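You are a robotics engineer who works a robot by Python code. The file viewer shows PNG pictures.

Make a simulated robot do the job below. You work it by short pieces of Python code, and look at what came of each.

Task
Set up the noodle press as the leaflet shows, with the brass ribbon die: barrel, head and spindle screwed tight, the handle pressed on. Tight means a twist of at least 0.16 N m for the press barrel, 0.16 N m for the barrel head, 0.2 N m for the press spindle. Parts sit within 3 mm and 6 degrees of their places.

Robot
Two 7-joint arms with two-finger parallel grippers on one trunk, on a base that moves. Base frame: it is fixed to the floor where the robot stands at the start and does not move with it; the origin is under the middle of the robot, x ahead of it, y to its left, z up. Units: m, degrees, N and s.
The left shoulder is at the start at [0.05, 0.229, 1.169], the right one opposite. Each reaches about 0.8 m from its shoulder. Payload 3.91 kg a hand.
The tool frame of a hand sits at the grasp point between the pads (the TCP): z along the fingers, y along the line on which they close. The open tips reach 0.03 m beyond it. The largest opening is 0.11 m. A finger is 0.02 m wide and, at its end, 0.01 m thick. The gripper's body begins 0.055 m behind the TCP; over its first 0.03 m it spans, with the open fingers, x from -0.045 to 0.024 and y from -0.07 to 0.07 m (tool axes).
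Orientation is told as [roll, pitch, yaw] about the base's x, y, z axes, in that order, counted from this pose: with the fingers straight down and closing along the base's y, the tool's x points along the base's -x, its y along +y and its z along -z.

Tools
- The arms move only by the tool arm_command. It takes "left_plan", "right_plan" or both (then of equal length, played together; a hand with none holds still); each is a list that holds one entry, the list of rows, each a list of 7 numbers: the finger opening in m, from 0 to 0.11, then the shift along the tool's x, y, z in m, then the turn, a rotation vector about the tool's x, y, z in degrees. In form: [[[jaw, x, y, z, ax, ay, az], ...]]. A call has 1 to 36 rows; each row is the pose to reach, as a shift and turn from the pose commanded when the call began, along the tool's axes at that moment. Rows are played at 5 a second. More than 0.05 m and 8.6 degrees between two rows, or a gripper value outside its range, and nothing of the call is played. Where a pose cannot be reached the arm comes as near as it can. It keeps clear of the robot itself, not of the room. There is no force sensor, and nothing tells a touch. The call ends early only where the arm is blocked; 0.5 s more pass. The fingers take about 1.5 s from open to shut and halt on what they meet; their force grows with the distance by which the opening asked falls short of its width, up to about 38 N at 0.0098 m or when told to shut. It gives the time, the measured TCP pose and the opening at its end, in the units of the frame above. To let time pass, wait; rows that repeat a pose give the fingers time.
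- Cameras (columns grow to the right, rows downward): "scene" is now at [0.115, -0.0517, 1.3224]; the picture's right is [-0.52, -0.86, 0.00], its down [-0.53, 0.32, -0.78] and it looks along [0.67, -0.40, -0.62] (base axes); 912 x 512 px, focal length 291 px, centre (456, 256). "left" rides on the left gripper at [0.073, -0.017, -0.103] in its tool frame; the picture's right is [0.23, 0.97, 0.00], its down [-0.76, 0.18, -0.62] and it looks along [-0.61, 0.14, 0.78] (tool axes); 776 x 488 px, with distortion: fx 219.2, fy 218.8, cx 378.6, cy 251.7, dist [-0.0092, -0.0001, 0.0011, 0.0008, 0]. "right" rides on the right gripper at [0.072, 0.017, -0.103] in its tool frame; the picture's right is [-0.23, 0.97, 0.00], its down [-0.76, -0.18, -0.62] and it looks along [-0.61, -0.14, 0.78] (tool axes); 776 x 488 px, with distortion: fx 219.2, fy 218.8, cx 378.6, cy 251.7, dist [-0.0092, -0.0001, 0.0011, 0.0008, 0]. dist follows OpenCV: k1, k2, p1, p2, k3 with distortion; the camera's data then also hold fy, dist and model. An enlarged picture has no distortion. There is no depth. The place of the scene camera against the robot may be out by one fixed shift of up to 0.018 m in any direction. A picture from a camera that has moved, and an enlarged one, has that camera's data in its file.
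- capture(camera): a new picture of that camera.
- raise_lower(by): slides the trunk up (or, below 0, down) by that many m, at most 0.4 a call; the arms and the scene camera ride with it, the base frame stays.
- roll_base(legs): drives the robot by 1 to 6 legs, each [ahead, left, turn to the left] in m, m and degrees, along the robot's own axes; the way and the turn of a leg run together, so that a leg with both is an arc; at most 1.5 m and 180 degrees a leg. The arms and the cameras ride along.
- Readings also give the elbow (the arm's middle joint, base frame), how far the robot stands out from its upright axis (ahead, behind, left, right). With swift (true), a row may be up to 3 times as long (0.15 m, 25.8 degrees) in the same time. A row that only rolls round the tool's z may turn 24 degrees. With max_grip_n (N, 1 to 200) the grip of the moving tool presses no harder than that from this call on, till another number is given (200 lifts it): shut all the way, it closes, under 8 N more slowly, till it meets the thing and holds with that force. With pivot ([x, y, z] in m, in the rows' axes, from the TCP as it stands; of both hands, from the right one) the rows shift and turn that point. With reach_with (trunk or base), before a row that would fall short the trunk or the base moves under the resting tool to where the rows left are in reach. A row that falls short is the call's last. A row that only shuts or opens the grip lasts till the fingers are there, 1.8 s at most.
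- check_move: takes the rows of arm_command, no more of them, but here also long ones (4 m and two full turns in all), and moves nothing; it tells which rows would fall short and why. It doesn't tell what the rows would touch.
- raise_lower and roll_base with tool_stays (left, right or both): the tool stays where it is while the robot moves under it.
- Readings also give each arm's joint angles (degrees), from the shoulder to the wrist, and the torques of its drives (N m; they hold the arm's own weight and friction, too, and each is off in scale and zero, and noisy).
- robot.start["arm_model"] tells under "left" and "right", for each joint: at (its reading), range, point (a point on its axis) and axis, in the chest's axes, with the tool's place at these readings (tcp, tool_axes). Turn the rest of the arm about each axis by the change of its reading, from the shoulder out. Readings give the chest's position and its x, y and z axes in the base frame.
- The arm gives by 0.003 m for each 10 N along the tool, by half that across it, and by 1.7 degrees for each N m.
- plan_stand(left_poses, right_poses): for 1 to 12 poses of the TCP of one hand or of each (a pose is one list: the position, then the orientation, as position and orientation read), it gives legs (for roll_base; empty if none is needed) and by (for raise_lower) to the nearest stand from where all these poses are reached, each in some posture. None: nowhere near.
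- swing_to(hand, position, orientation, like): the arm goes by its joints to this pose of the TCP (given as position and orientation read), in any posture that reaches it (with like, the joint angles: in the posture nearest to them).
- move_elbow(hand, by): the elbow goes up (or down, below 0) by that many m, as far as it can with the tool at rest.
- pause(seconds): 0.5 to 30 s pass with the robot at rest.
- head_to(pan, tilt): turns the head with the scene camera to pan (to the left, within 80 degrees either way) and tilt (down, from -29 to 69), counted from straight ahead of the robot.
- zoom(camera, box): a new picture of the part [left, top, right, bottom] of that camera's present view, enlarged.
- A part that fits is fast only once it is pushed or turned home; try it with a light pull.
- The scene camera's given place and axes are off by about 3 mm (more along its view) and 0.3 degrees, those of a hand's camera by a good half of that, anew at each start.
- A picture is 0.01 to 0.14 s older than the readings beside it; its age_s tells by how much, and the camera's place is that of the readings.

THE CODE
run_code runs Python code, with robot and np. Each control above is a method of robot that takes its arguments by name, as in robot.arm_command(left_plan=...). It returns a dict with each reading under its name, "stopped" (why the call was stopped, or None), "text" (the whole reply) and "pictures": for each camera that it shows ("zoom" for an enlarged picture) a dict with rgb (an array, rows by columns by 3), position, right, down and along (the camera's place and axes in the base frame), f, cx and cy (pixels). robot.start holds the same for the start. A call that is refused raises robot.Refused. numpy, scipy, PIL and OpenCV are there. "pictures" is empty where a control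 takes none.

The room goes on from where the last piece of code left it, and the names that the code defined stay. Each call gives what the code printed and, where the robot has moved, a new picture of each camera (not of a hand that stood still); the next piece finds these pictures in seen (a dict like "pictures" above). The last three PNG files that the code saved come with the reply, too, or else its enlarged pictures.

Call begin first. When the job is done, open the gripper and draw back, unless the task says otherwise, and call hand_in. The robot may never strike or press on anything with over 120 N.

Request:
begin()

```text
The code runs in /workdir/runs/start0.
t: 0.0
left_position: [0.4457, -0.0278, 1.16]
left_orientation: [0.0, 0.0, 0.0]
left_width: 0.1099
left_joint angles: [117.3, 6.6, -93.8, 76.0, -63.6, 96.0, -110.1]
left_joint torques: [11.22, 1.93, 3.46, -3.12, 0.11, 0.0, -0.02]
left_elbow: [0.3242, 0.2448, 1.3119]
right_position: [0.3102, -0.4446, 1.1256]
right_orientation: [0.1, -0.1, 0.1]
right_width: 0.1099
right_joint angles: [46.3, 94.0, -19.5, 113.4, -76.0, 113.3, -155.9]
right_joint torques: [4.86, 7.29, 4.74, -0.63, 0.0, 0.01, 0.04]
right_elbow: [0.0535, -0.537, 1.1959]
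trunk travel left (down, up): [-0.389, 0.114]
robot x, y, heading: [-0.0003, 0.0001, 0.0]
stands out: [0.491, 0.295, 0.304, 0.599]
chest position: [-0.0003, 0.0, 1.1688]
chest axes: [[1.0, 0.0, 0.0], [0.0, 1.0, 0.0], [0.0, 0.0, 1.0]]
head pan, tilt: [-31.1, 38.5]
at 0 s; pictures: scene, right, left
```

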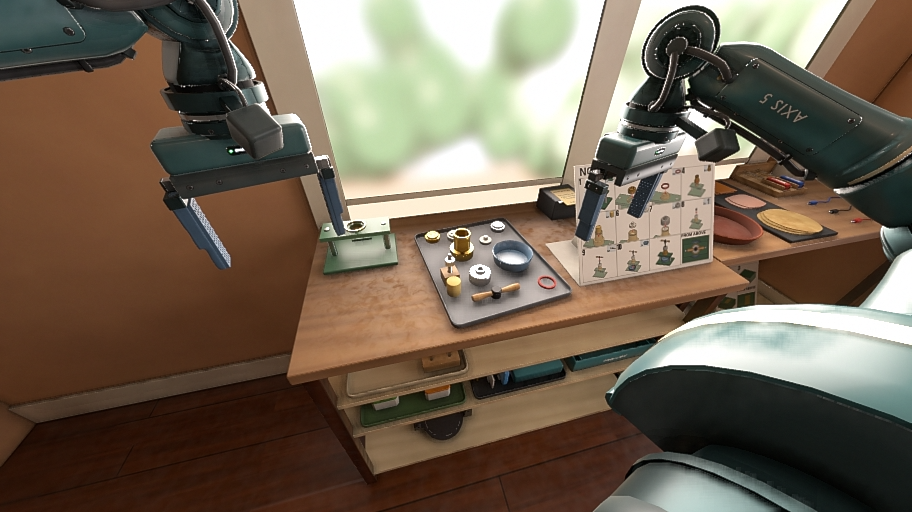

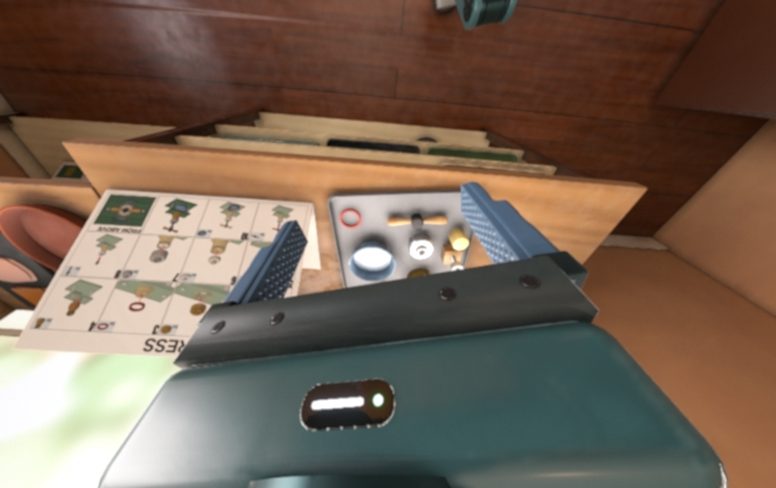

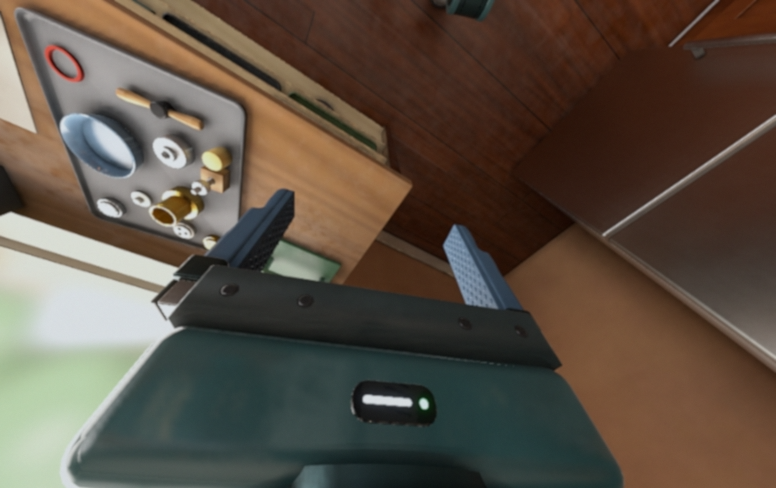

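```python
import json
s=robot.start
for k,v in s.items():
    if k not in('pictures','text'): print(k, v)
for c,p in s['pictures'].items():
    print(c,{k:(v if k!='rgb' else v.shape) for k,v in p.items()})
robot.zoom(camera='scene',box=[565,150,735,300])
robot.zoom(camera='scene',box=[405,205,585,335])
robot.zoom(camera='scene',box=[305,195,415,285])
```

```text
stopped None
t 0.0
left_position [0.4457, -0.0278, 1.16]
left_orientation [0.0, 0.0, 0.0]
left_width 0.1099
left_joint angles [117.3, 6.6, -93.8, 76.0, -63.6, 96.0, -110.1]
left_joint torques [11.22, 1.93, 3.46, -3.12, 0.11, 0.0, -0.02]
left_elbow [0.3242, 0.2448, 1.3119]
right_position [0.3102, -0.4446, 1.1256]
right_orientation [0.1, -0.1, 0.1]
right_width 0.1099
right_joint angles [46.3, 94.0, -19.5, 113.4, -76.0, 113.3, -155.9]
right_joint torques [4.86, 7.29, 4.74, -0.63, 0.0, 0.01, 0.04]
right_elbow [0.0535, -0.537, 1.1959]
trunk travel left (down, up) [-0.389, 0.114]
robot x, y, heading [-0.0003, 0.0001, 0.0]
stands out [0.491, 0.295, 0.304, 0.599]
chest position [-0.0003, 0.0, 1.1688]
chest axes [[1.0, 0.0, 0.0], [0.0, 1.0, 0.0], [0.0, 0.0, 1.0]]
head pan, tilt [-31.1, 38.5]
arm_model {'left': {'at': [117.27, 6.62, -93.78, 75.95, -63.57, 95.99, -110.13], 'range': [[-66.0, 170.0], [-23.0, 147.0], [-147.0, 147.0], [2.0, 144.0], [-164.0, 164.0], [-115.0, 115.0], [-172.0, 172.0]], 'point': [[0.05, 0.1646, 0.0], [0.05, 0.229, 0.0], [0.1321, 0.2397, 0.0423], [0.3264, 0.2449, 0.141], [0.3757, 0.1623, 0.1599], [0.4457, -0.0281, 0.1813], [0.4457, -0.0281, 0.1263]], 'axis': [[0.0, -1.0, 0.0], [-0.4582, 0.0, 0.8889], [-0.8829, -0.1152, -0.4551], [0.4504, 0.0654, -0.8904], [-0.3427, 0.9336, -0.1048], [0.9387, 0.3447, 0.0004], [-0.0005, 0.0003, 1.0]], 'slides': [False, False, False, False, False, False, False], 'tcp':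 [0.4458, -0.0282, -0.0087], 'tool_axes': [[-1.0, -0.0006, -0.0005], [-0.0006, 1.0, -0.0003], [0.0005, -0.0003, -1.0]]}, 'right': {'at': [46.27, 93.97, -19.5, 113.38, -75.95, 113.26, -155.92], 'range': [[-66.0, 170.0], [-23.0, 147.0], [-147.0, 147.0], [2.0, 144.0], [-164.0, 164.0], [-115.0, 115.0], [-172.0, 172.0]], 'point': [[0.05, -0.1646, 0.0], [0.05, -0.229, 0.0], [0.0453, -0.3218, 0.0045], [0.0523, -0.5387, 0.0239], [0.139, -0.5213, 0.0662], [0.3101, -0.4448, 0.1468], [0.3101, -0.4448, 0.0918]], 'axis': [[0.0, -1.0, 0.0], [-0.6912, 0.0, -0.7226], [-0.0501, -0.9976, 0.0479], [-0.4488, 0.0653, 0.8912], [0.8389, 0.3746, 0.395], [-0.4078, 0.9131, 0.0001], [0.0, 0.0001, -1.0]], 'slides': [False, False, False, False, False, False, False], 'tcp': [0.3101, -0.4448, -0.0432], 'tool_axes': [[-1.0, 0.0002, 0.0], [0.0002, 1.0, 0.0001], [0.0, 0.0001, -1.0]]}}
scene {'position': array([ 0.115 , -0.0517,  1.3224]), 'right': array([-0.517, -0.856,  0.   ]), 'down': array([-0.5323,  0.3216, -0.7831]), 'along': array([ 0.6703, -0.4049, -0.6219]), 'f': 290.9, 'cx': 456.0, 'cy': 256.0, 'age_s': 0.026, 'rgb': (512, 912, 3)}
right {'position': array([ 0.2379, -0.4284,  1.23  ]), 'right': array([ 2.290e-01,  9.734e-01, -9.000e-04]), 'down': array([ 0.7609, -0.1784,  0.624 ]), 'along': array([ 0.6072, -0.1435, -0.7815]), 'f': 219.2, 'cx': 378.6, 'cy': 251.7, 'fy': 218.8, 'dist': array([-0.0092, -0.0001,  0.0011,  0.0008,  0.    ]), 'model': 'radial', 'age_s': 0.051, 'rgb': (488, 776, 3)}
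left {'position': array([ 0.3724, -0.045 ,  1.2639]), 'right': array([-2.272e-01,  9.738e-01, -2.000e-04]), 'down': array([0.762 , 0.1778, 0.6228]), 'along': array([ 0.6064,  0.1413, -0.7825]), 'f': 219.2, 'cx': 378.6, 'cy': 251.7, 'fy': 218.8, 'dist': array([-0.0092, -0.0001,  0.0011,  0.0008,  0.    ]), 'model': 'radial', 'age_s': 0.042, 'rgb': (488, 776, 3)}
at 0 s; pictures: 002_zoom.png, 003_zoom.png, 004_zoom.png
```

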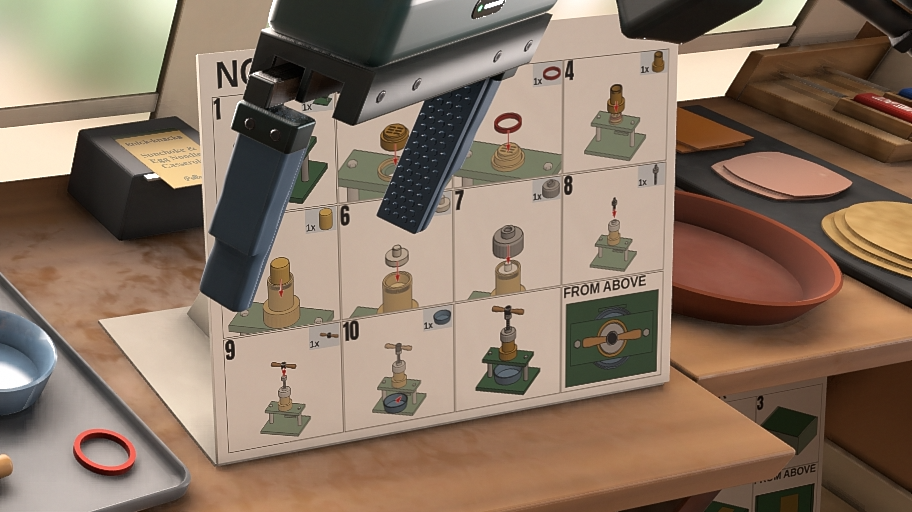

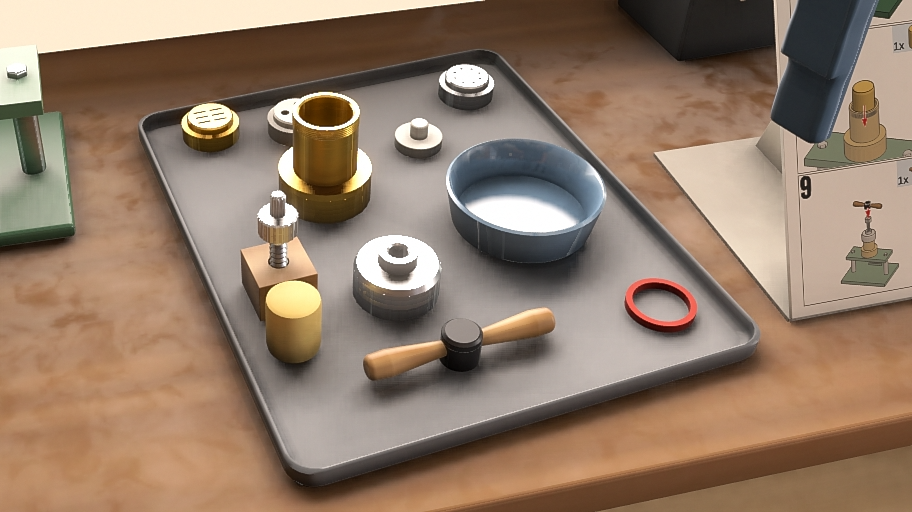

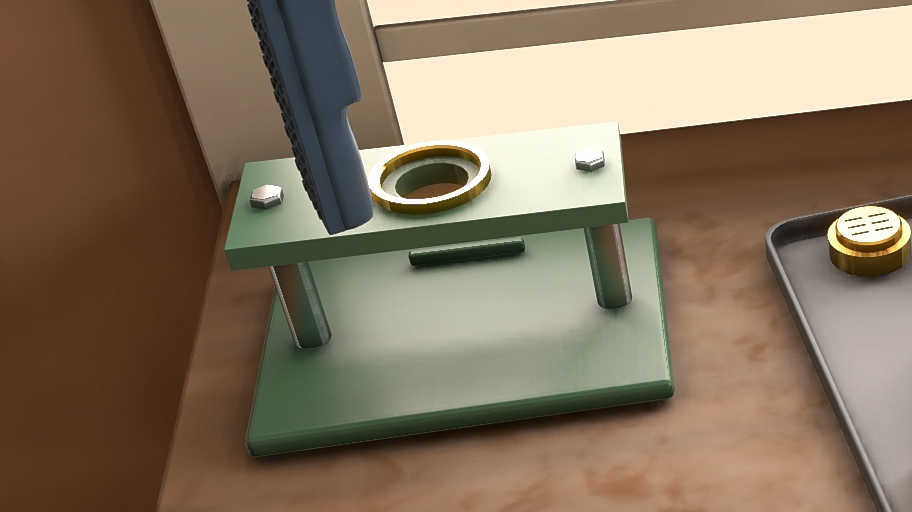

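```python
import cv2, time
from scipy.spatial.transform import Rotation as Rot
from PIL import Image
R0=np.diag([-1.,1,-1])
def o2R(o): return Rot.from_euler('xyz',o,degrees=True).as_matrix()@R0
def R2o(R): return Rot.from_matrix(R@R0.T).as_euler('xyz',degrees=True)
ST=dict(robot.start)
def upd(r):
    for k,v in r.items():
        if k!='pictures': ST[k]=v
    return r
def pose(h): return np.array(ST[h+'_position']),o2R(ST[h+'_orientation'])
def ray(p,uv):
    u,v=uv
    fx=p['f']; fy=p.get('fy',fx)
    if 'dist' in p and p['dist'] is not None:
        K=np.array([[fx,0,p['cx']],[0,fy,p['cy']],[0,0,1]])
        x,y=cv2.undistortPoints(np.array([[[u,v]]],float),K,np.array(p['dist'],float))[0,0]
    else: x,y=(u-p['cx'])/fx,(v-p['cy'])/fy
    d=x*np.array(p['right'])+y*np.array(p['down'])+np.array(p['along'])
    return np.array(p['position'],float),d/np.linalg.norm(d)
def proj(p,X):
    X=np.atleast_2d(X)-p['position']
    c=np.stack([X@p['right'],X@p['down'],X@p['along']],1)
    fx=p['f']; fy=p.get('fy',fx)
    K=np.array([[fx,0,p['cx']],[0,fy,p['cy']],[0,0,1]])
    d=np.array(p['dist'],float) if 'dist' in p else np.zeros(5)
    return cv2.projectPoints(c,np.zeros(3),np.zeros(3),K,d)[0][:,0]
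def onz(p,uv,z):
    o,d=ray(p,uv); return o+d*(z-o[2])/d[2]
def tri(obs):
    A=np.zeros((3,3));b=np.zeros(3)
    rs=[ray(p,uv) for p,uv in obs]
    for o,d in rs:
        M=np.eye(3)-np.outer(d,d);A+=M;b+=M@o
    X=np.linalg.solve(A,b)
    return X,[float(np.linalg.norm(np.cross(X-o,d))) for o,d in rs]
np.set_printoptions(precision=4,suppress=True)
P=robot.start['pictures']
print('ring',tri([(P['scene'],(547,283)),(P['left'],(64,63)),(P['right'],(351,217))]))
print('head',tri([(P['scene'],(480,268)),(P['left'],(169,153)),(P['right'],(421,251))]))
print('corner',tri([(P['scene'],(288,375)),(P['left'],(412,183)),(P['right'],(646,186))]))
print('corner2',tri([(P['scene'],(749,282)),(P['right'],(62,143))]))
print('leaf',tri([(P['scene'],(714,263)),(P['right'],(107,190))]))
print('leaf',tri([(P['scene'],(584,283)),(P['right'],(312,203))]))
```

```text
ring (array([ 0.462 , -0.5434,  0.8005]), [0.006432256070055571, 0.0057376795877787405, 0.0013739749520007534])
head (array([ 0.5692, -0.4034,  0.8295]), [0.004041025247947544, 0.0029878674702012793, 0.0018513029084775646])
corner (array([0.5318, 0.0689, 0.7965]), [0.0031021214706458706, 0.002200628741036581, 0.0011905071756604932])
corner2 (array([ 0.1917, -1.0367,  0.7774]), [0.0063418307003195685, 0.0063418307003193005])
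leaf (array([ 0.2885, -1.0759,  0.757 ]), [0.003196179736690944, 0.0031961797366910857])
leaf (array([ 0.4089, -0.6141,  0.8027]), [0.00039332965076448217, 0.0003933296507644499])
at 0 s; pictures: none, as the robot has not moved
```

```python
CMD={h:list(pose(h)) for h in('left','right')}
JAW={'left':0.11,'right':0.11}
def sync(h=None):
    for k in ([h] if h else ['left','right']): CMD[k]=list(pose(k))
def rows_to(h,way,step=0.04,ang=8.0,roll=22.0):
    # way: list of (pos,R,jaw[,step]) -> absolute list of poses
    p,R=CMD[h]; j=JAW[h]; out=[]
    for w in way:
        p2=p if w[0] is None else np.array(w[0],float); R2=R if w[1] is None else w[1]; j2=j if w[2] is None else w[2]
        st=w[3] if len(w)>3 else step
        rv=Rot.from_matrix(R.T@R2).as_rotvec()
        n=max(1,int(np.ceil(np.linalg.norm(p2-p)/st-1e-6)),int(np.ceil(np.degrees(np.linalg.norm(rv))/ang-1e-6)))
        for i in range(1,n+1):
            out.append((p+(p2-p)*i/n,R@Rot.from_rotvec(rv*i/n).as_matrix(),j2))
        p,R,j=p2,R2,j2
    return out
def rel(h,ab):
    p0,R0_=CMD[h]
    return [[float(j)]+[float(x) for x in R0_.T@(p-p0)]+[float(x) for x in Rot.from_matrix(R0_.T@R).as_rotvec(degrees=True)] for p,R,j in ab]
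def status(h):
    p,R=pose(h)
    e=Rot.from_matrix(R@CMD[h][1].T).as_rotvec(degrees=True)
    print(h,'t',ST['t'],'pos',p,'ori',ST[h+'_orientation'],'w',ST[h+'_width'],'err mm',np.round((p-CMD[h][0])*1000,1),'deg',np.round(e,1),'\n   q',ST[h+'_joint angles'],'tau',ST[h+'_joint torques'])
LAST={}
def play(h,ab,quiet=False,**kw):
    r=None
    for i in range(0,len(ab),36):
        ch=ab[i:i+36]
        r=upd(robot.arm_command(**{h+'_plan':[rel(h,ch)]},**kw)); LAST['r']=r
        CMD[h]=[ch[-1][0].copy(),ch[-1][1].copy()]; JAW[h]=ch[-1][2]
        if r['stopped']:
            print('STOPPED',r['stopped']); print(r['text']); status(h); sync(h); return r
    if not quiet: status(h)
    return r
def go(h,p=None,R=None,jaw=None,step=0.04,ang=8.0,quiet=False,**kw):
    return play(h,rows_to(h,[(p,R,jaw)],step,ang),quiet,**kw)
def check(h,way):
    ab=rows_to(h,way,step=0.15,ang=25)
    r=robot.check_move(**{h+'_plan':[rel(h,ab)]}); print(r['text']); return r
def cap(c):
    r=robot.capture(camera=c); upd(r); return r['pictures'][c]
def zoom(c,box):
    r=robot.zoom(camera=c,box=[int(round(b)) for b in box]); upd(r); return r['pictures']['zoom']
def save(im,name,scale=1):
    if isinstance(im,dict): im=im['rgb']
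    im=np.ascontiguousarray(im)
    if scale!=1: im=cv2.resize(im,None,fx=scale,fy=scale,interpolation=cv2.INTER_CUBIC)
    Image.fromarray(im).save(name)
check('right',[([0.12,-0.48,1.10],None,None)])
r=go('right',[0.12,-0.48,1.10])
print(r['text'])
```

```text
right hand would fall short: row 2 (row 2: joint 6, 7 at its end (1 is at the shoulder); short by 0.03 m and 0.0 degrees; another posture of the arm reaches the last pose; with reach_with the robot looks for a place from which the rows are in reach)
right t 1.7 pos [ 0.1482 -0.4742  1.103 ] ori [0.2, -0.2, 0.1] w 0.1099 err mm [28.2  5.8  3. ] deg [ 0.1 -0.1  0. ] 
   q [95.2, 126.7, -63.3, 130.4, -71.2, 115.0, -172.8] tau [-2.22, -0.92, 4.21, -0.92, 0.08, 0.13, 0.09]
t: 1.7
left_position: [0.446, -0.0279, 1.1596]
left_orientation: [0.0, 0.0, 0.0]
left_width: 0.1099
left_joint angles: [117.4, 6.6, -93.7, 75.8, -63.5, 96.1, -110.2]
left_joint torques: [12.38, 2.04, 4.02, -3.16, 0.23, 0.13, -0.06]
left_elbow: [0.3259, 0.2471, 1.3107]
right_position: [0.1482, -0.4742, 1.103]
right_orientation: [0.2, -0.2, 0.1]
right_width: 0.1099
right_joint angles: [95.2, 126.7, -63.3, 130.4, -71.2, 115.0, -172.8]
right_joint torques: [-2.22, -0.92, 4.21, -0.92, 0.08, 0.13, 0.09]
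right_elbow: [-0.1185, -0.4872, 1.162]
right hand out of reach, approached as far as the arm can: row 5 (row 5: joint 6, 7 at its end (1 is at the shoulder); short by 0.029 m and 0.0 degrees)
right joints allow a turn about the tool's z of: [360.0, 0.0]
trunk travel left (down, up): [-0.389, 0.114]
robot x, y, heading: [-0.0003, 0.0001, 0.0]
stands out: [0.491, 0.295, 0.304, 0.554]
chest position: [-0.0011, 0.0003, 1.1676]
chest axes: [[1.0, 0.0, -0.0003], [0.0, 1.0, 0.0003], [0.0003, -0.0003, 1.0]]
head pan, tilt: [-31.1, 38.5]
at 2 s; pictures: scene, right
```

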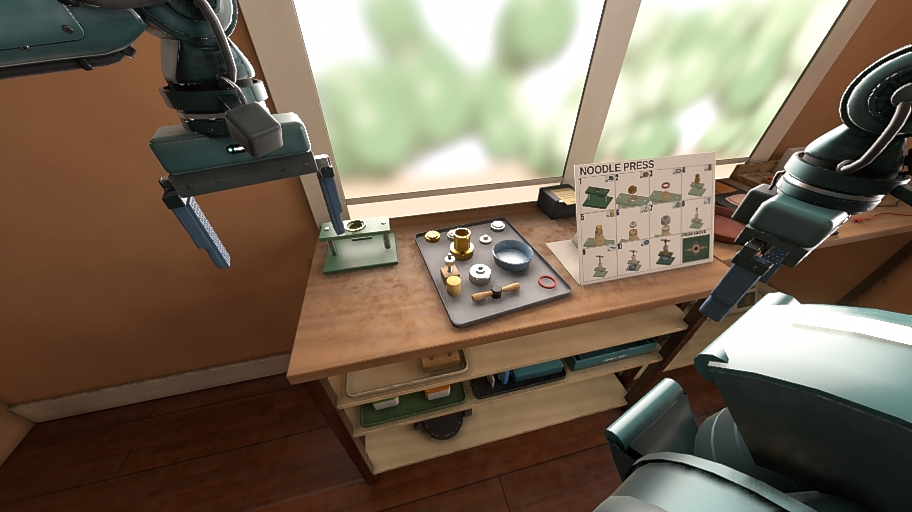

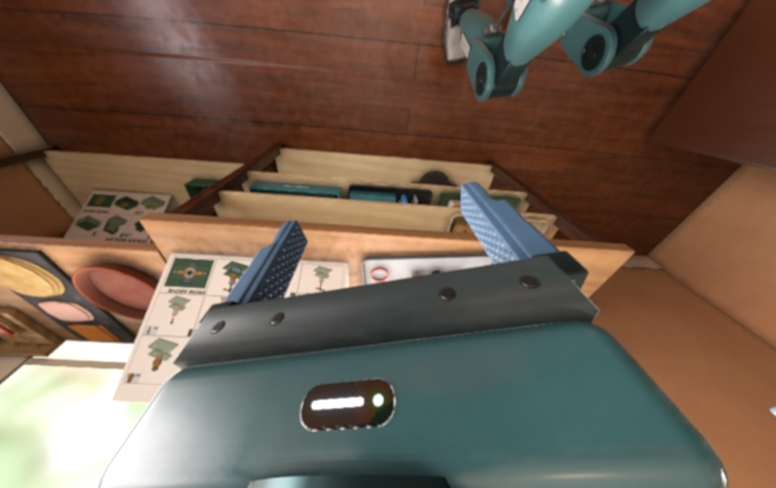

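```python
sync()
a=zoom('scene',[572,150,722,290])
b=zoom('scene',[575,165,715,245])
c=zoom('scene',[575,205,715,285])
print(a['rgb'].shape,{k:v for k,v in a.items() if k!='rgb'})
```

```text
(512, 912, 3) {'position': array([ 0.1154, -0.052 ,  1.3208]), 'right': array([-0.517 , -0.856 , -0.0001]), 'down': array([-0.5327,  0.3218, -0.7828]), 'along': array([ 0.67  , -0.4047, -0.6223]), 'f': 1064.0, 'cx': -242.5, 'cy': 387.7, 'age_s': 0.033}
at 2 s; pictures: 008_zoom.png, 009_zoom.png, 010_zoom.png
```

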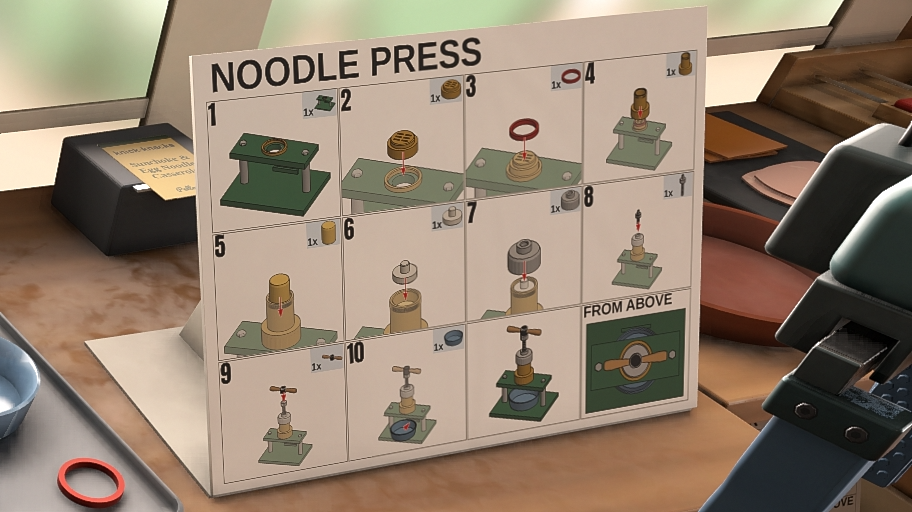

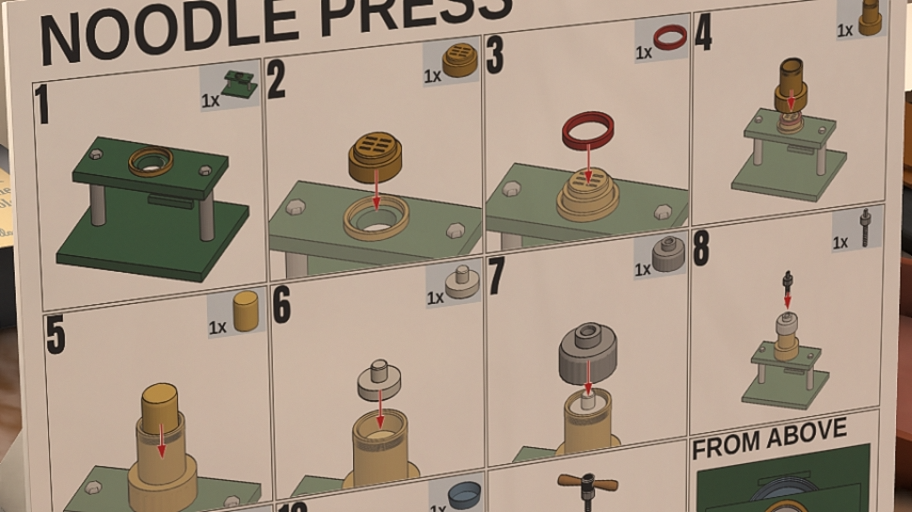

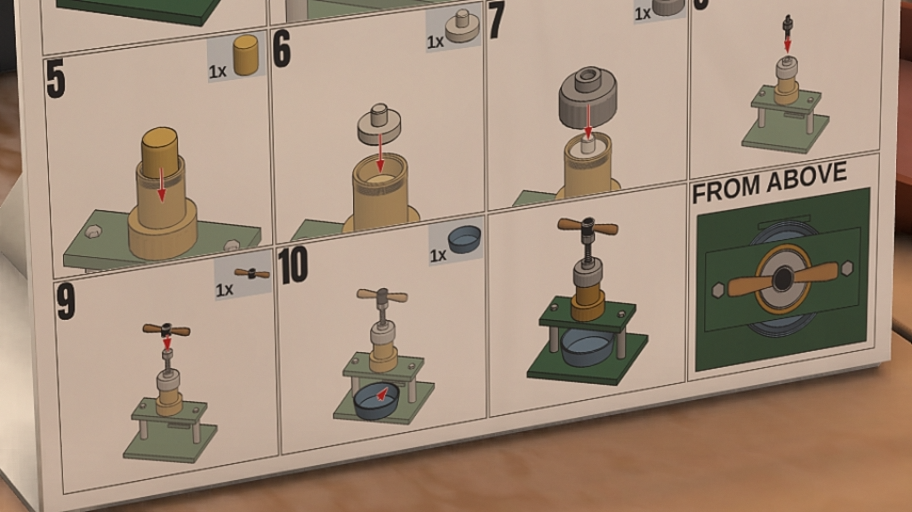

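```python
p=cap('scene')
zt=0.795
for n,uv,z in [('tabFL',(288,376),zt),('tabFR',(749,282),zt),('tabBL',(318,222),zt),('standFL',(323,274),zt),('standFR',(398,264),zt),('standBR',(395,234),zt),('ring',(356,226),zt+0.09),('die',(432,235),zt+.015),('barrel',(461,253),zt+.01),('piston',(485,240),zt+.01),('head',(480,275),zt+.01),('spindle',(450,275),zt+.02),('dough',(454,290),zt+.01),('handle',(496,293),zt+.01),('gasket',(547,283),zt+.005),('bowl',(512,259),zt+.01),('trayFL',(458,327),zt+.01),('trayFR',(571,291),zt+.01),('trayBL',(415,235),zt+.01),('trayBR',(501,219),zt+.01),('leafL',(584,283),zt),('leafR',(714,262),zt)]:
    print(n,onz(p,uv,z))
```

```text
tabFL [0.532  0.0717 0.795 ]
tabFR [ 0.1926 -0.9923  0.795 ]
tabBL [ 1.0838 -0.0879  0.795 ]
standFL [ 0.8001 -0.0468  0.795 ]
standFR [ 0.7348 -0.2359  0.795 ]
standBR [ 0.8799 -0.285   0.795 ]
ring [ 0.8418 -0.1676  0.885 ]
die [ 0.7935 -0.3746  0.81  ]
barrel [ 0.6752 -0.407   0.805 ]
piston [ 0.6922 -0.5041  0.805 ]
head [ 0.5692 -0.4     0.805 ]
spindle [ 0.6005 -0.3269  0.815 ]
dough [ 0.5571 -0.313   0.805 ]
handle [ 0.4949 -0.396   0.805 ]
gasket [ 0.4592 -0.5335  0.8   ]
bowl [ 0.5777 -0.5152  0.805 ]
trayFL [ 0.4556 -0.2626  0.805 ]
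trayFR [ 0.4044 -0.5591  0.805 ]
trayBL [ 0.8277 -0.3321  0.805 ]
trayBR [ 0.7644 -0.6224  0.805 ]
leafL [ 0.4128 -0.6205  0.795 ]
leafR [ 0.2805 -1.0049  0.795 ]
at 2 s; pictures: none, as the robot has not moved
```

```python
ims=[]
for pan,tilt in [(25,45),(75,35),(-10,69)]:
    upd(robot.head_to(pan=pan,tilt=tilt)); p=cap('scene'); save(p,f'look{pan}.png'); ims.append(p)
for hand in('left','right'):
  for yaw in (-18,-108,72):
    r=robot.plan_stand(**{hand+'_poses':[[0.842,-0.168,0.9,0,0,yaw],[0.842,-0.168,1.08,0,0,yaw],[0.79,-0.375,0.81,0,0,yaw]]})
    print(hand,yaw,r['text'])
```

```text
left -18 legs: [[0.15, -0.15, 0.0], [0.0, 0.0, -90.0]]
by: 0.0
left -108 legs: [[0.15, -0.15, 0.0], [0.0, 0.0, -90.0]]
by: 0.0
left 72 legs: [[0.15, -0.15, 0.0], [0.0, 0.0, -90.0]]
by: 0.0
right -18 legs: [[0.225, 0.075, 0.0], [0.0, 0.0, 30.0]]
by: 0.0
right -108 legs: [[0.225, 0.075, 0.0], [0.0, 0.0, 30.0]]
by: 0.0
right 72 legs: [[0.225, 0.075, 0.0], [0.0, 0.0, 30.0]]
by: 0.0
at 7 s; pictures: scene, look25.png, look75.png, look-10.png
```

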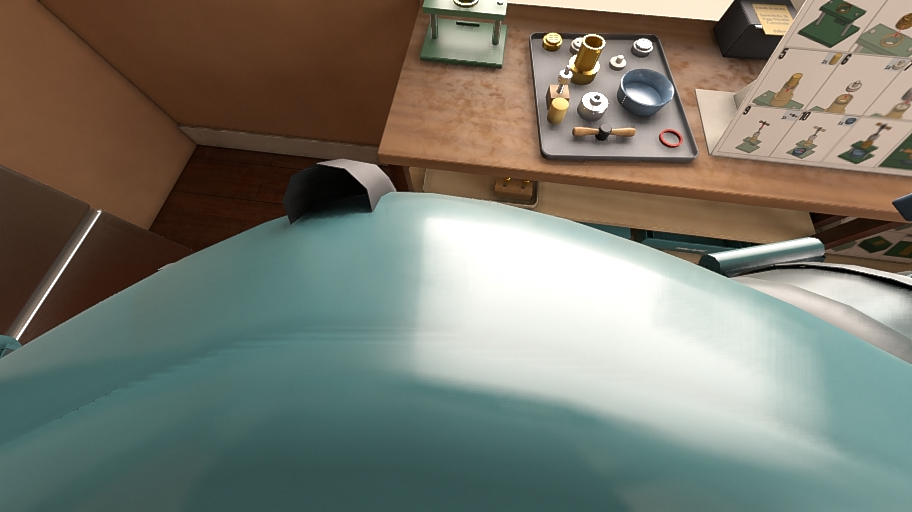

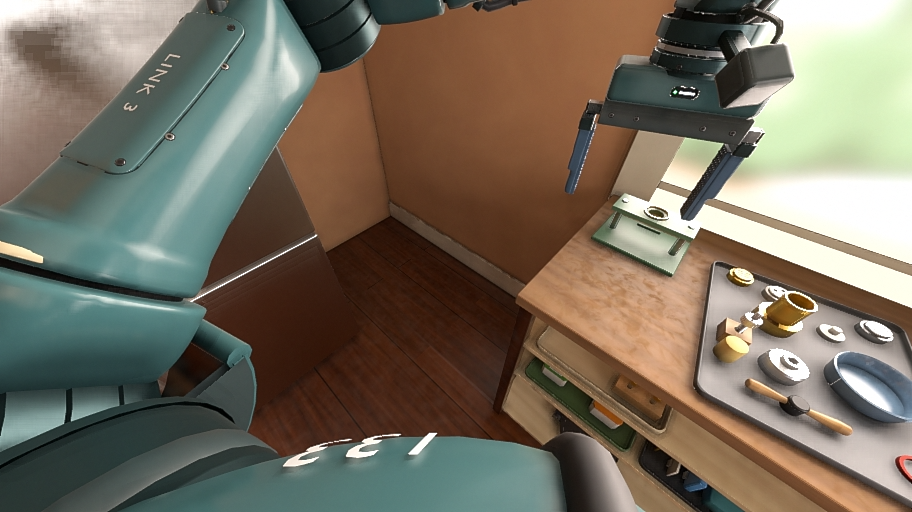

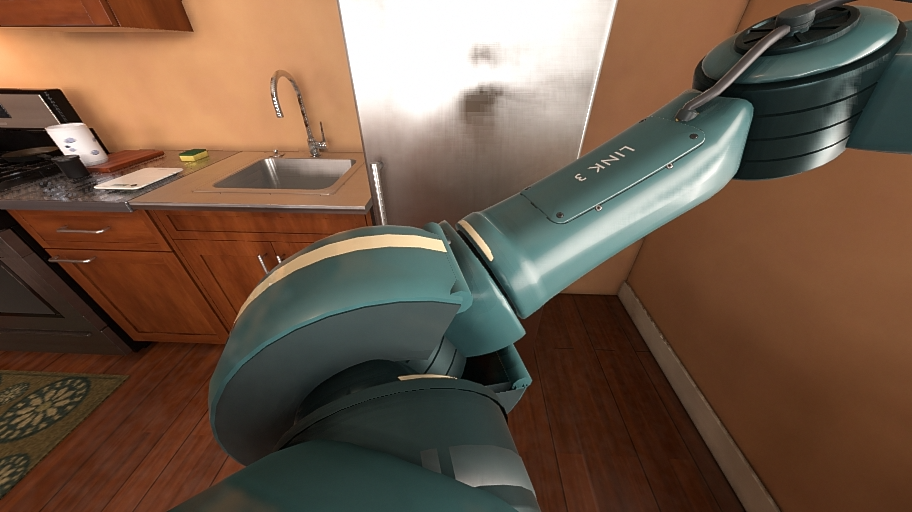

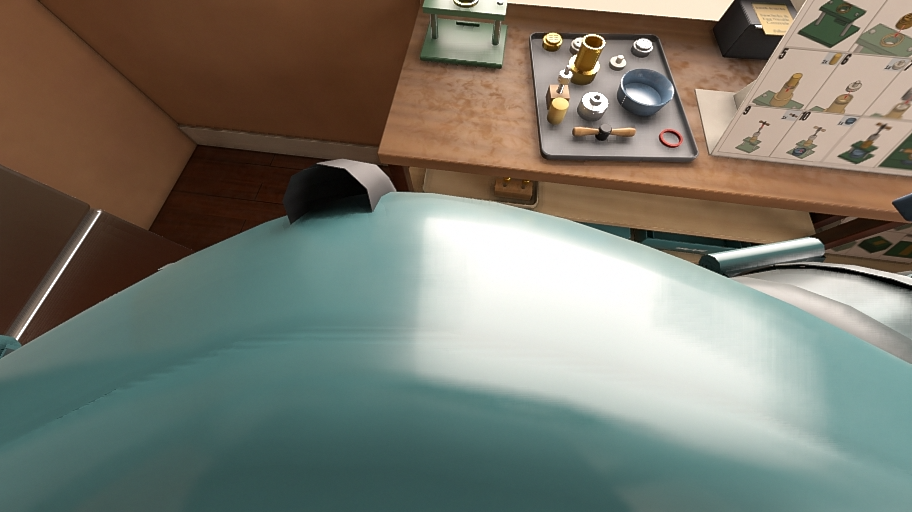

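```python
upd(robot.head_to(pan=-20,tilt=38))
sync()
print('fridge',onz(ims[0],(358,335),0),onz(ims[0],(268,400),0),'corner',onz(ims[0],(390,215),0),'wall',onz(ims[0],(525,297),0),'leg',onz(ims[0],(497,412),0))
check('left',[([0.42,0.0,1.16],o2R([0,40,0]),None)])
r=go('left',[0.42,0.0,1.16],o2R([0,40,0]))
```

```text
fridge [0.5861 0.8011 0.    ] [0.1762 0.9519 0.    ] corner [1.4822 1.2174 0.    ] wall [1.1698 0.1074 0.    ] leg [0.5439 0.0526 0.    ]
every row is in reach
left t 9.7 pos [ 0.4186 -0.0008  1.1604] ori [0.1, 39.9, 0.1] w 0.1099 err mm [-1.4 -0.8  0.4] deg [ 0.1 -0.1  0. ] 
   q [114.3, 1.2, -107.9, 54.8, -27.8, 115.2, -122.4] tau [12.39, 1.18, 2.85, -2.88, 0.65, 0.26, -0.1]
at 10 s; pictures: scene, left
```

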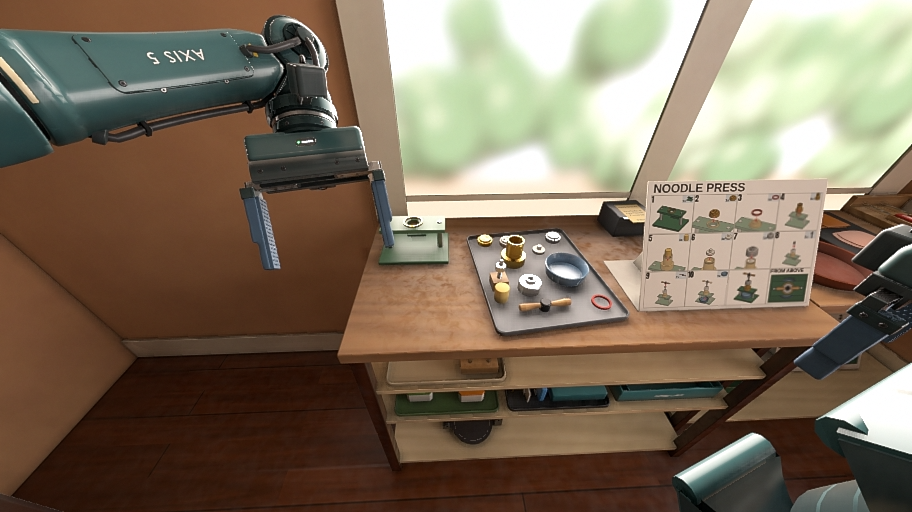

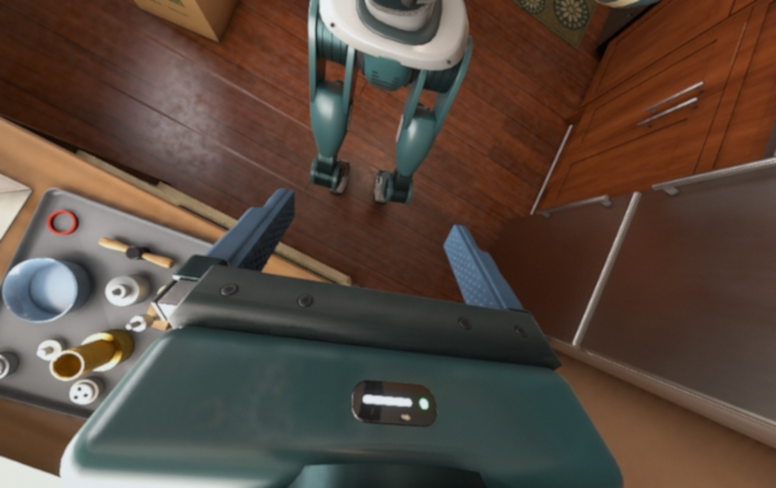

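```python
p=cap('left')
for n,uv,z in [('footR',(330,190),0.05),('footL',(398,202),0.05),('footRout',(311,178),0.1),('footLout',(413,195),0.1),('hipfront',(385,88),0.7),('hipfront',(385,88),0.8),('plate',(390,62),0.9),('plateR',(320,25),0.9),('plateL',(466,55),0.9)]:
    print(n,z,onz(p,uv,z))
z=zoom('left',[270,0,520,215])
for hand in('left','right'):
    r=robot.plan_stand(**{hand+'_poses':[[0.842,-0.168,0.9,0,0,-18],[0.842,-0.168,1.08,0,0,-18],[0.79,-0.375,0.81,0,0,-18],[0.46,-0.53,0.81,0,0,-18],[0.69,-0.5,0.81,0,0,-18]]})
    print(hand,r['text'])
r=robot.plan_stand(right_poses=[[0.842,-0.168,0.9,0,0,-18],[0.842,-0.168,1.08,0,0,-18]],left_poses=[[0.82,-0.06,0.88,0,-45,-18]]);print(r['text'])
```

```text
footR 0.05 [ 0.0936 -0.1663  0.05  ]
footL 0.05 [0.0791 0.2239 0.05  ]
footRout 0.1 [ 0.0656 -0.2676  0.1   ]
footLout 0.1 [0.0361 0.2919 0.1   ]
hipfront 0.7 [-0.0414  0.0055  0.7   ]
hipfront 0.8 [0.039  0.0014 0.8   ]
plate 0.9 [ 0.0685 -0.0023  0.9   ]
plateR 0.9 [ 0.0402 -0.1347  0.9   ]
plateL 0.9 [0.0084 0.1398 0.9   ]
left legs: [[0.15, -0.15, 0.0], [0.0, 0.0, -90.0]]
by: 0.0
right legs: [[0.15, -0.15, 0.0], [0.0, 0.0, 60.0]]
by: 0.0
legs: [[0.825, 0.3, 0.0], [0.0, 0.0, 60.0]]
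by: -0.1
at 10 s; pictures: scene, 030_zoom.png
```

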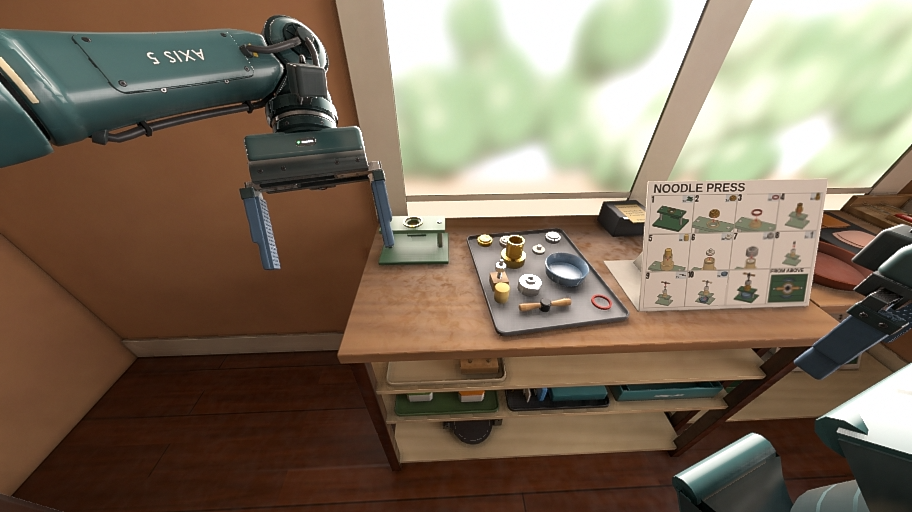

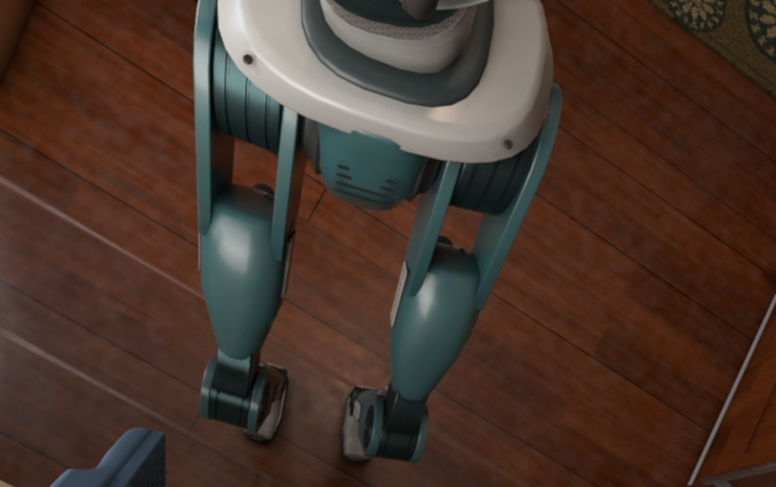

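```python
pl=z
z2=zoom('right',[400,0,720,200])
print(z2['position'],z2['along'])
```

```text
[ 0.0758 -0.4571  1.2077] [ 0.6081 -0.1417 -0.7811]
at 10 s; pictures: 035_zoom.png
```

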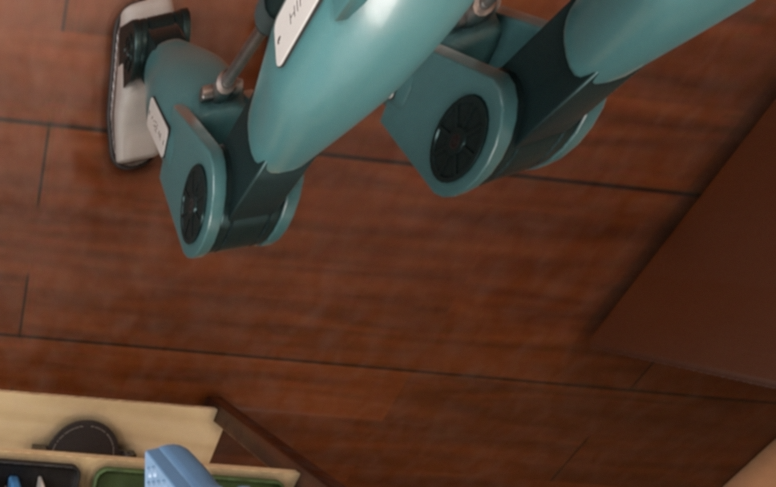

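```python
print('R knee outer front',tri([(z2,(195,257)),(pl,(204,415))]))
print('R knee inner front',tri([(z2,(272,243)),(pl,(250,428))]))
print('L knee inner front',tri([(z2,(448,195)),(pl,(368,455))]))
print('R toe',tri([(z2,(130,168)),(pl,(260,440))]),onz(z2,(130,168),0.02))
S=cap('scene')
for uv in [(367,363),(397,470),(400,462),(675,450)]: print(uv,onz(S,uv,0.05))
TH=np.radians(-17.7); U=np.array([np.cos(TH),np.sin(TH),0]); V=np.array([-np.sin(TH),np.cos(TH),0])
def tf(X): return np.array([X@U,X@V,X[2]])
print(tf(onz(S,(338,355),0.795)),tf(onz(S,(800,338),0.795)),tf(onz(S,(397,470),0.0)))
```

```text
R knee outer front (array([ 0.1919, -0.185 ,  0.4614]), [0.0005565986751377913, 0.0005565986751377961])
R knee inner front (array([ 0.1983, -0.105 ,  0.4759]), [0.0036681835525488736, 0.0036681835525489226])
L knee inner front (array([0.1974, 0.0971, 0.4557]), [0.0008616481169393508, 0.0008616481169393649])
R toe (array([ 0.0944, -0.1327, -0.0101]), [0.005607017754318306, 0.00560701775431838]) [ 0.0981 -0.1443  0.02  ]
(367, 363) [1.014  0.0995 0.05  ]
(397, 470) [0.5337 0.0464 0.05  ]
(400, 462) [0.5547 0.031  0.05  ]
(675, 450) [ 0.2321 -0.9688  0.05  ]
[0.4845 0.2336 0.795 ] [ 0.4862 -0.7576  0.795 ] [0.5087 0.2143 0.    ]
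at 10 s; pictures: none, as the robot has not moved
```

```python
def FK(h,q):
    m=robot.start['arm_model'][h]
    T=np.eye(4)
    for a,p,ax,qq in zip(m['at'],m['point'],m['axis'],q):
        R=Rot.from_rotvec(np.array(ax)/np.linalg.norm(ax)*np.radians(qq-a)).as_matrix()
        A=np.eye(4);A[:3,:3]=R;A[:3,3]=np.array(p)-R@np.array(p);T=T@A
    E=np.eye(4);E[:3,:3]=np.array(m['tool_axes']).T;E[:3,3]=m['tcp']
    C=np.eye(4);C[:3,:3]=np.array(ST['chest axes']).T;C[:3,3]=ST['chest position']
    return C@T@E
T=FK('left',ST['left_joint angles']);print(T[:3,3],R2o(T[:3,:3]))
T=FK('right',ST['right_joint angles']);print(T[:3,3],R2o(T[:3,:3]))
check('left',[([0.40,0.30,1.10],o2R([0,0,-70]),None)])
check('right',[([0.33,-0.42,1.10],o2R([0,0,-15]),None)])
go('left',[0.40,0.30,1.10],o2R([0,0,-70]))
go('right',[0.33,-0.42,1.10],o2R([0,0,-15]))
r=upd(robot.roll_base(legs=[[0.0,0.0,7.3],[0.2,0.033,0]]));print(r['text']);sync()
```

```text
[ 0.4199 -0.0016  1.1596] [ 0.1566 39.8229 -0.0226]
[ 0.1489 -0.4738  1.1031] [-0.0498  0.0159 -0.0094]
left hand would fall short: row 4 (row 4: joint 6, 7 at its end (1 is at the shoulder); short by 0.076 m and 19.0 degrees; another posture of the arm reaches the last pose; with reach_with the robot looks for a place from which the rows are in reach)
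every row is in reach
left t 11.8 pos [0.4043 0.2248 1.115 ] ori [-4.5, 9.3, -53.7] w 0.1099 err mm [  4.3 -75.2  15. ] deg [ 6.1  8.4 16.6] 
   q [100.8, 47.5, -79.4, 103.9, -72.2, 114.9, -172.6] tau [10.35, -1.35, 3.63, -2.15, 0.31, 0.28, 0.0]
right t 13.2 pos [ 0.33   -0.4189  1.1   ] ori [-0.3, 0.2, -15.6] w 0.1099 err mm [0.  1.1 0. ] deg [-0.2  0.3 -0.6] 
   q [71.7, 87.4, -47.3, 115.3, -79.9, 112.7, -134.8] tau [5.9, 3.42, 4.38, -0.5, -0.09, -0.04, 0.04]
t: 15.7
left_position: [0.5669, 0.3311, 1.1145]
left_orientation: [-4.5, 9.3, -46.4]
left_width: 0.1099
left_joint angles: [100.5, 47.5, -79.2, 103.8, -72.3, 115.0, -172.5]
left_joint torques: [9.89, -0.25, 4.49, -1.69, 0.28, 0.19, -0.08]
left_elbow: [0.4049, 0.5344, 1.2178]
right_position: [0.5759, -0.316, 1.1007]
right_orientation: [-0.3, 0.2, -8.1]
right_width: 0.1099
right_joint angles: [71.7, 87.5, -47.4, 115.3, -79.9, 112.6, -135.1]
right_joint torques: [5.96, 3.15, 4.86, -0.21, 0.0, 0.04, 0.06]
right_elbow: [0.3422, -0.4635, 1.1694]
trunk travel left (down, up): [-0.389, 0.114]
robot x, y, heading: [0.1955, 0.0568, 7.4]
stands out: [0.487, 0.295, 0.51, 0.599]
chest position: [0.1944, 0.0575, 1.17]
chest axes: [[0.9919, 0.1272, -0.0003], [-0.1272, 0.9919, 0.0], [0.0003, 0.0, 1.0]]
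head pan, tilt: [-20.0, 38.0]
at 16 s; pictures: scene, right, left
```

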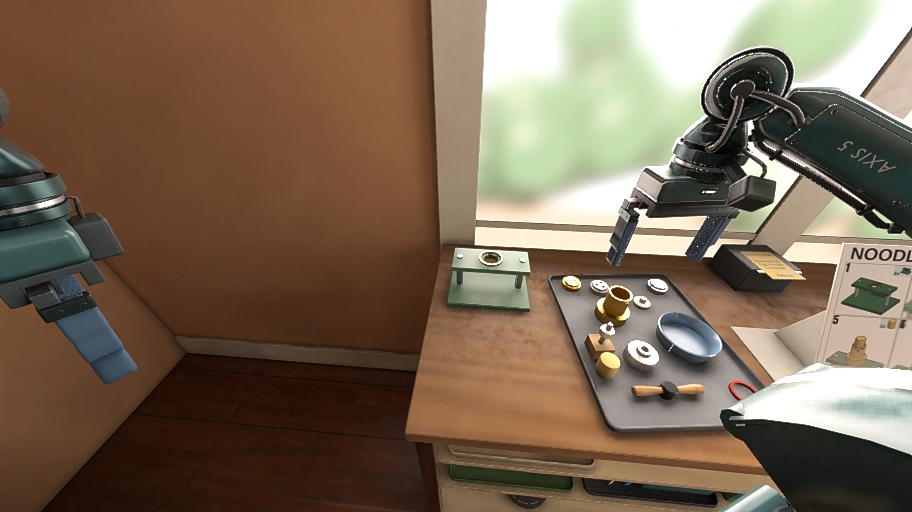

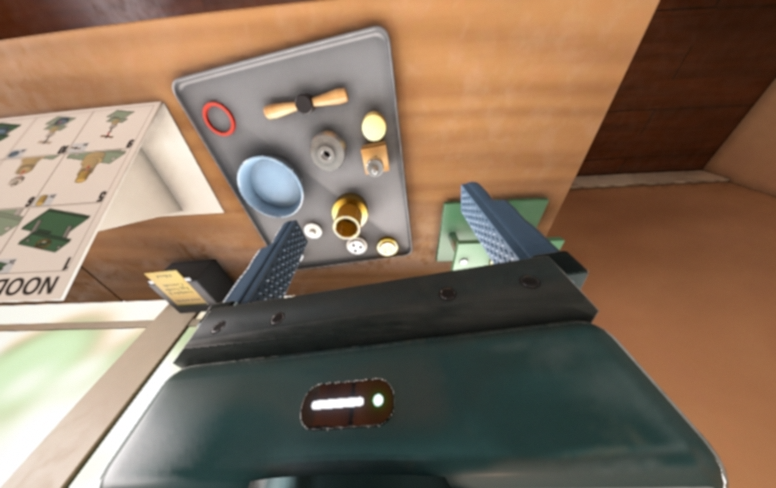

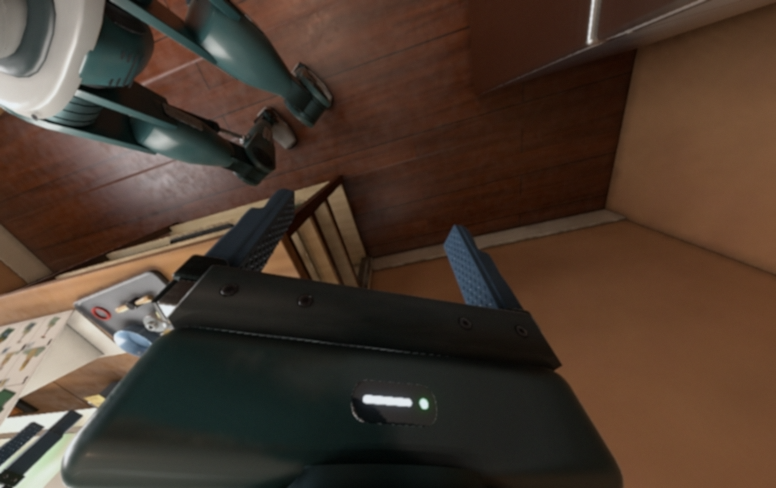

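```python
class Fail(Exception): pass
def play(h,ab,quiet=False,chk=True,**kw):
    r=None
    for i in range(0,len(ab),36):
        ch=ab[i:i+36]
        rows=rel(h,ch)
        if chk:
            c=robot.check_move(**{h+'_plan':[rows]})
            if 'every row is in reach' not in c['text']: raise Fail('CHECK '+c['text'])
        r=upd(robot.arm_command(**{h+'_plan':[rows]},**kw)); LAST['r']=r
        CMD[h]=[ch[-1][0].copy(),ch[-1][1].copy()]; JAW[h]=ch[-1][2]
        if r['stopped'] or 'out of reach' in r['text']:
            print('STOPPED',r['stopped']); print(r['text']); status(h); sync(h); raise Fail('stopped')
    if not quiet: status(h)
    return r
r=upd(robot.roll_base(legs=[[0.045,-0.01,0]]));print(r['stopped'],ST['robot x, y, heading']);sync()
r=upd(robot.head_to(pan=-33,tilt=38))
S=cap('scene')
c=proj(S,[[0.842,-0.168,0.86],[0.72,-0.42,0.81],[0.55,-0.40,0.81]]);print(c)
Z=[zoom('scene',[u-w,v-w*.56,u+w,v+w*.56]) for (u,v),w in zip(c,(76,90,110))]
```

```text
None [0.2361, 0.0536, 7.1]
[[437.151  276.8488]
 [551.0116 292.1502]
 [598.7113 348.8615]]
at 18 s; pictures: scene, right, left, 046_zoom.png, 047_zoom.png, 048_zoom.png
```

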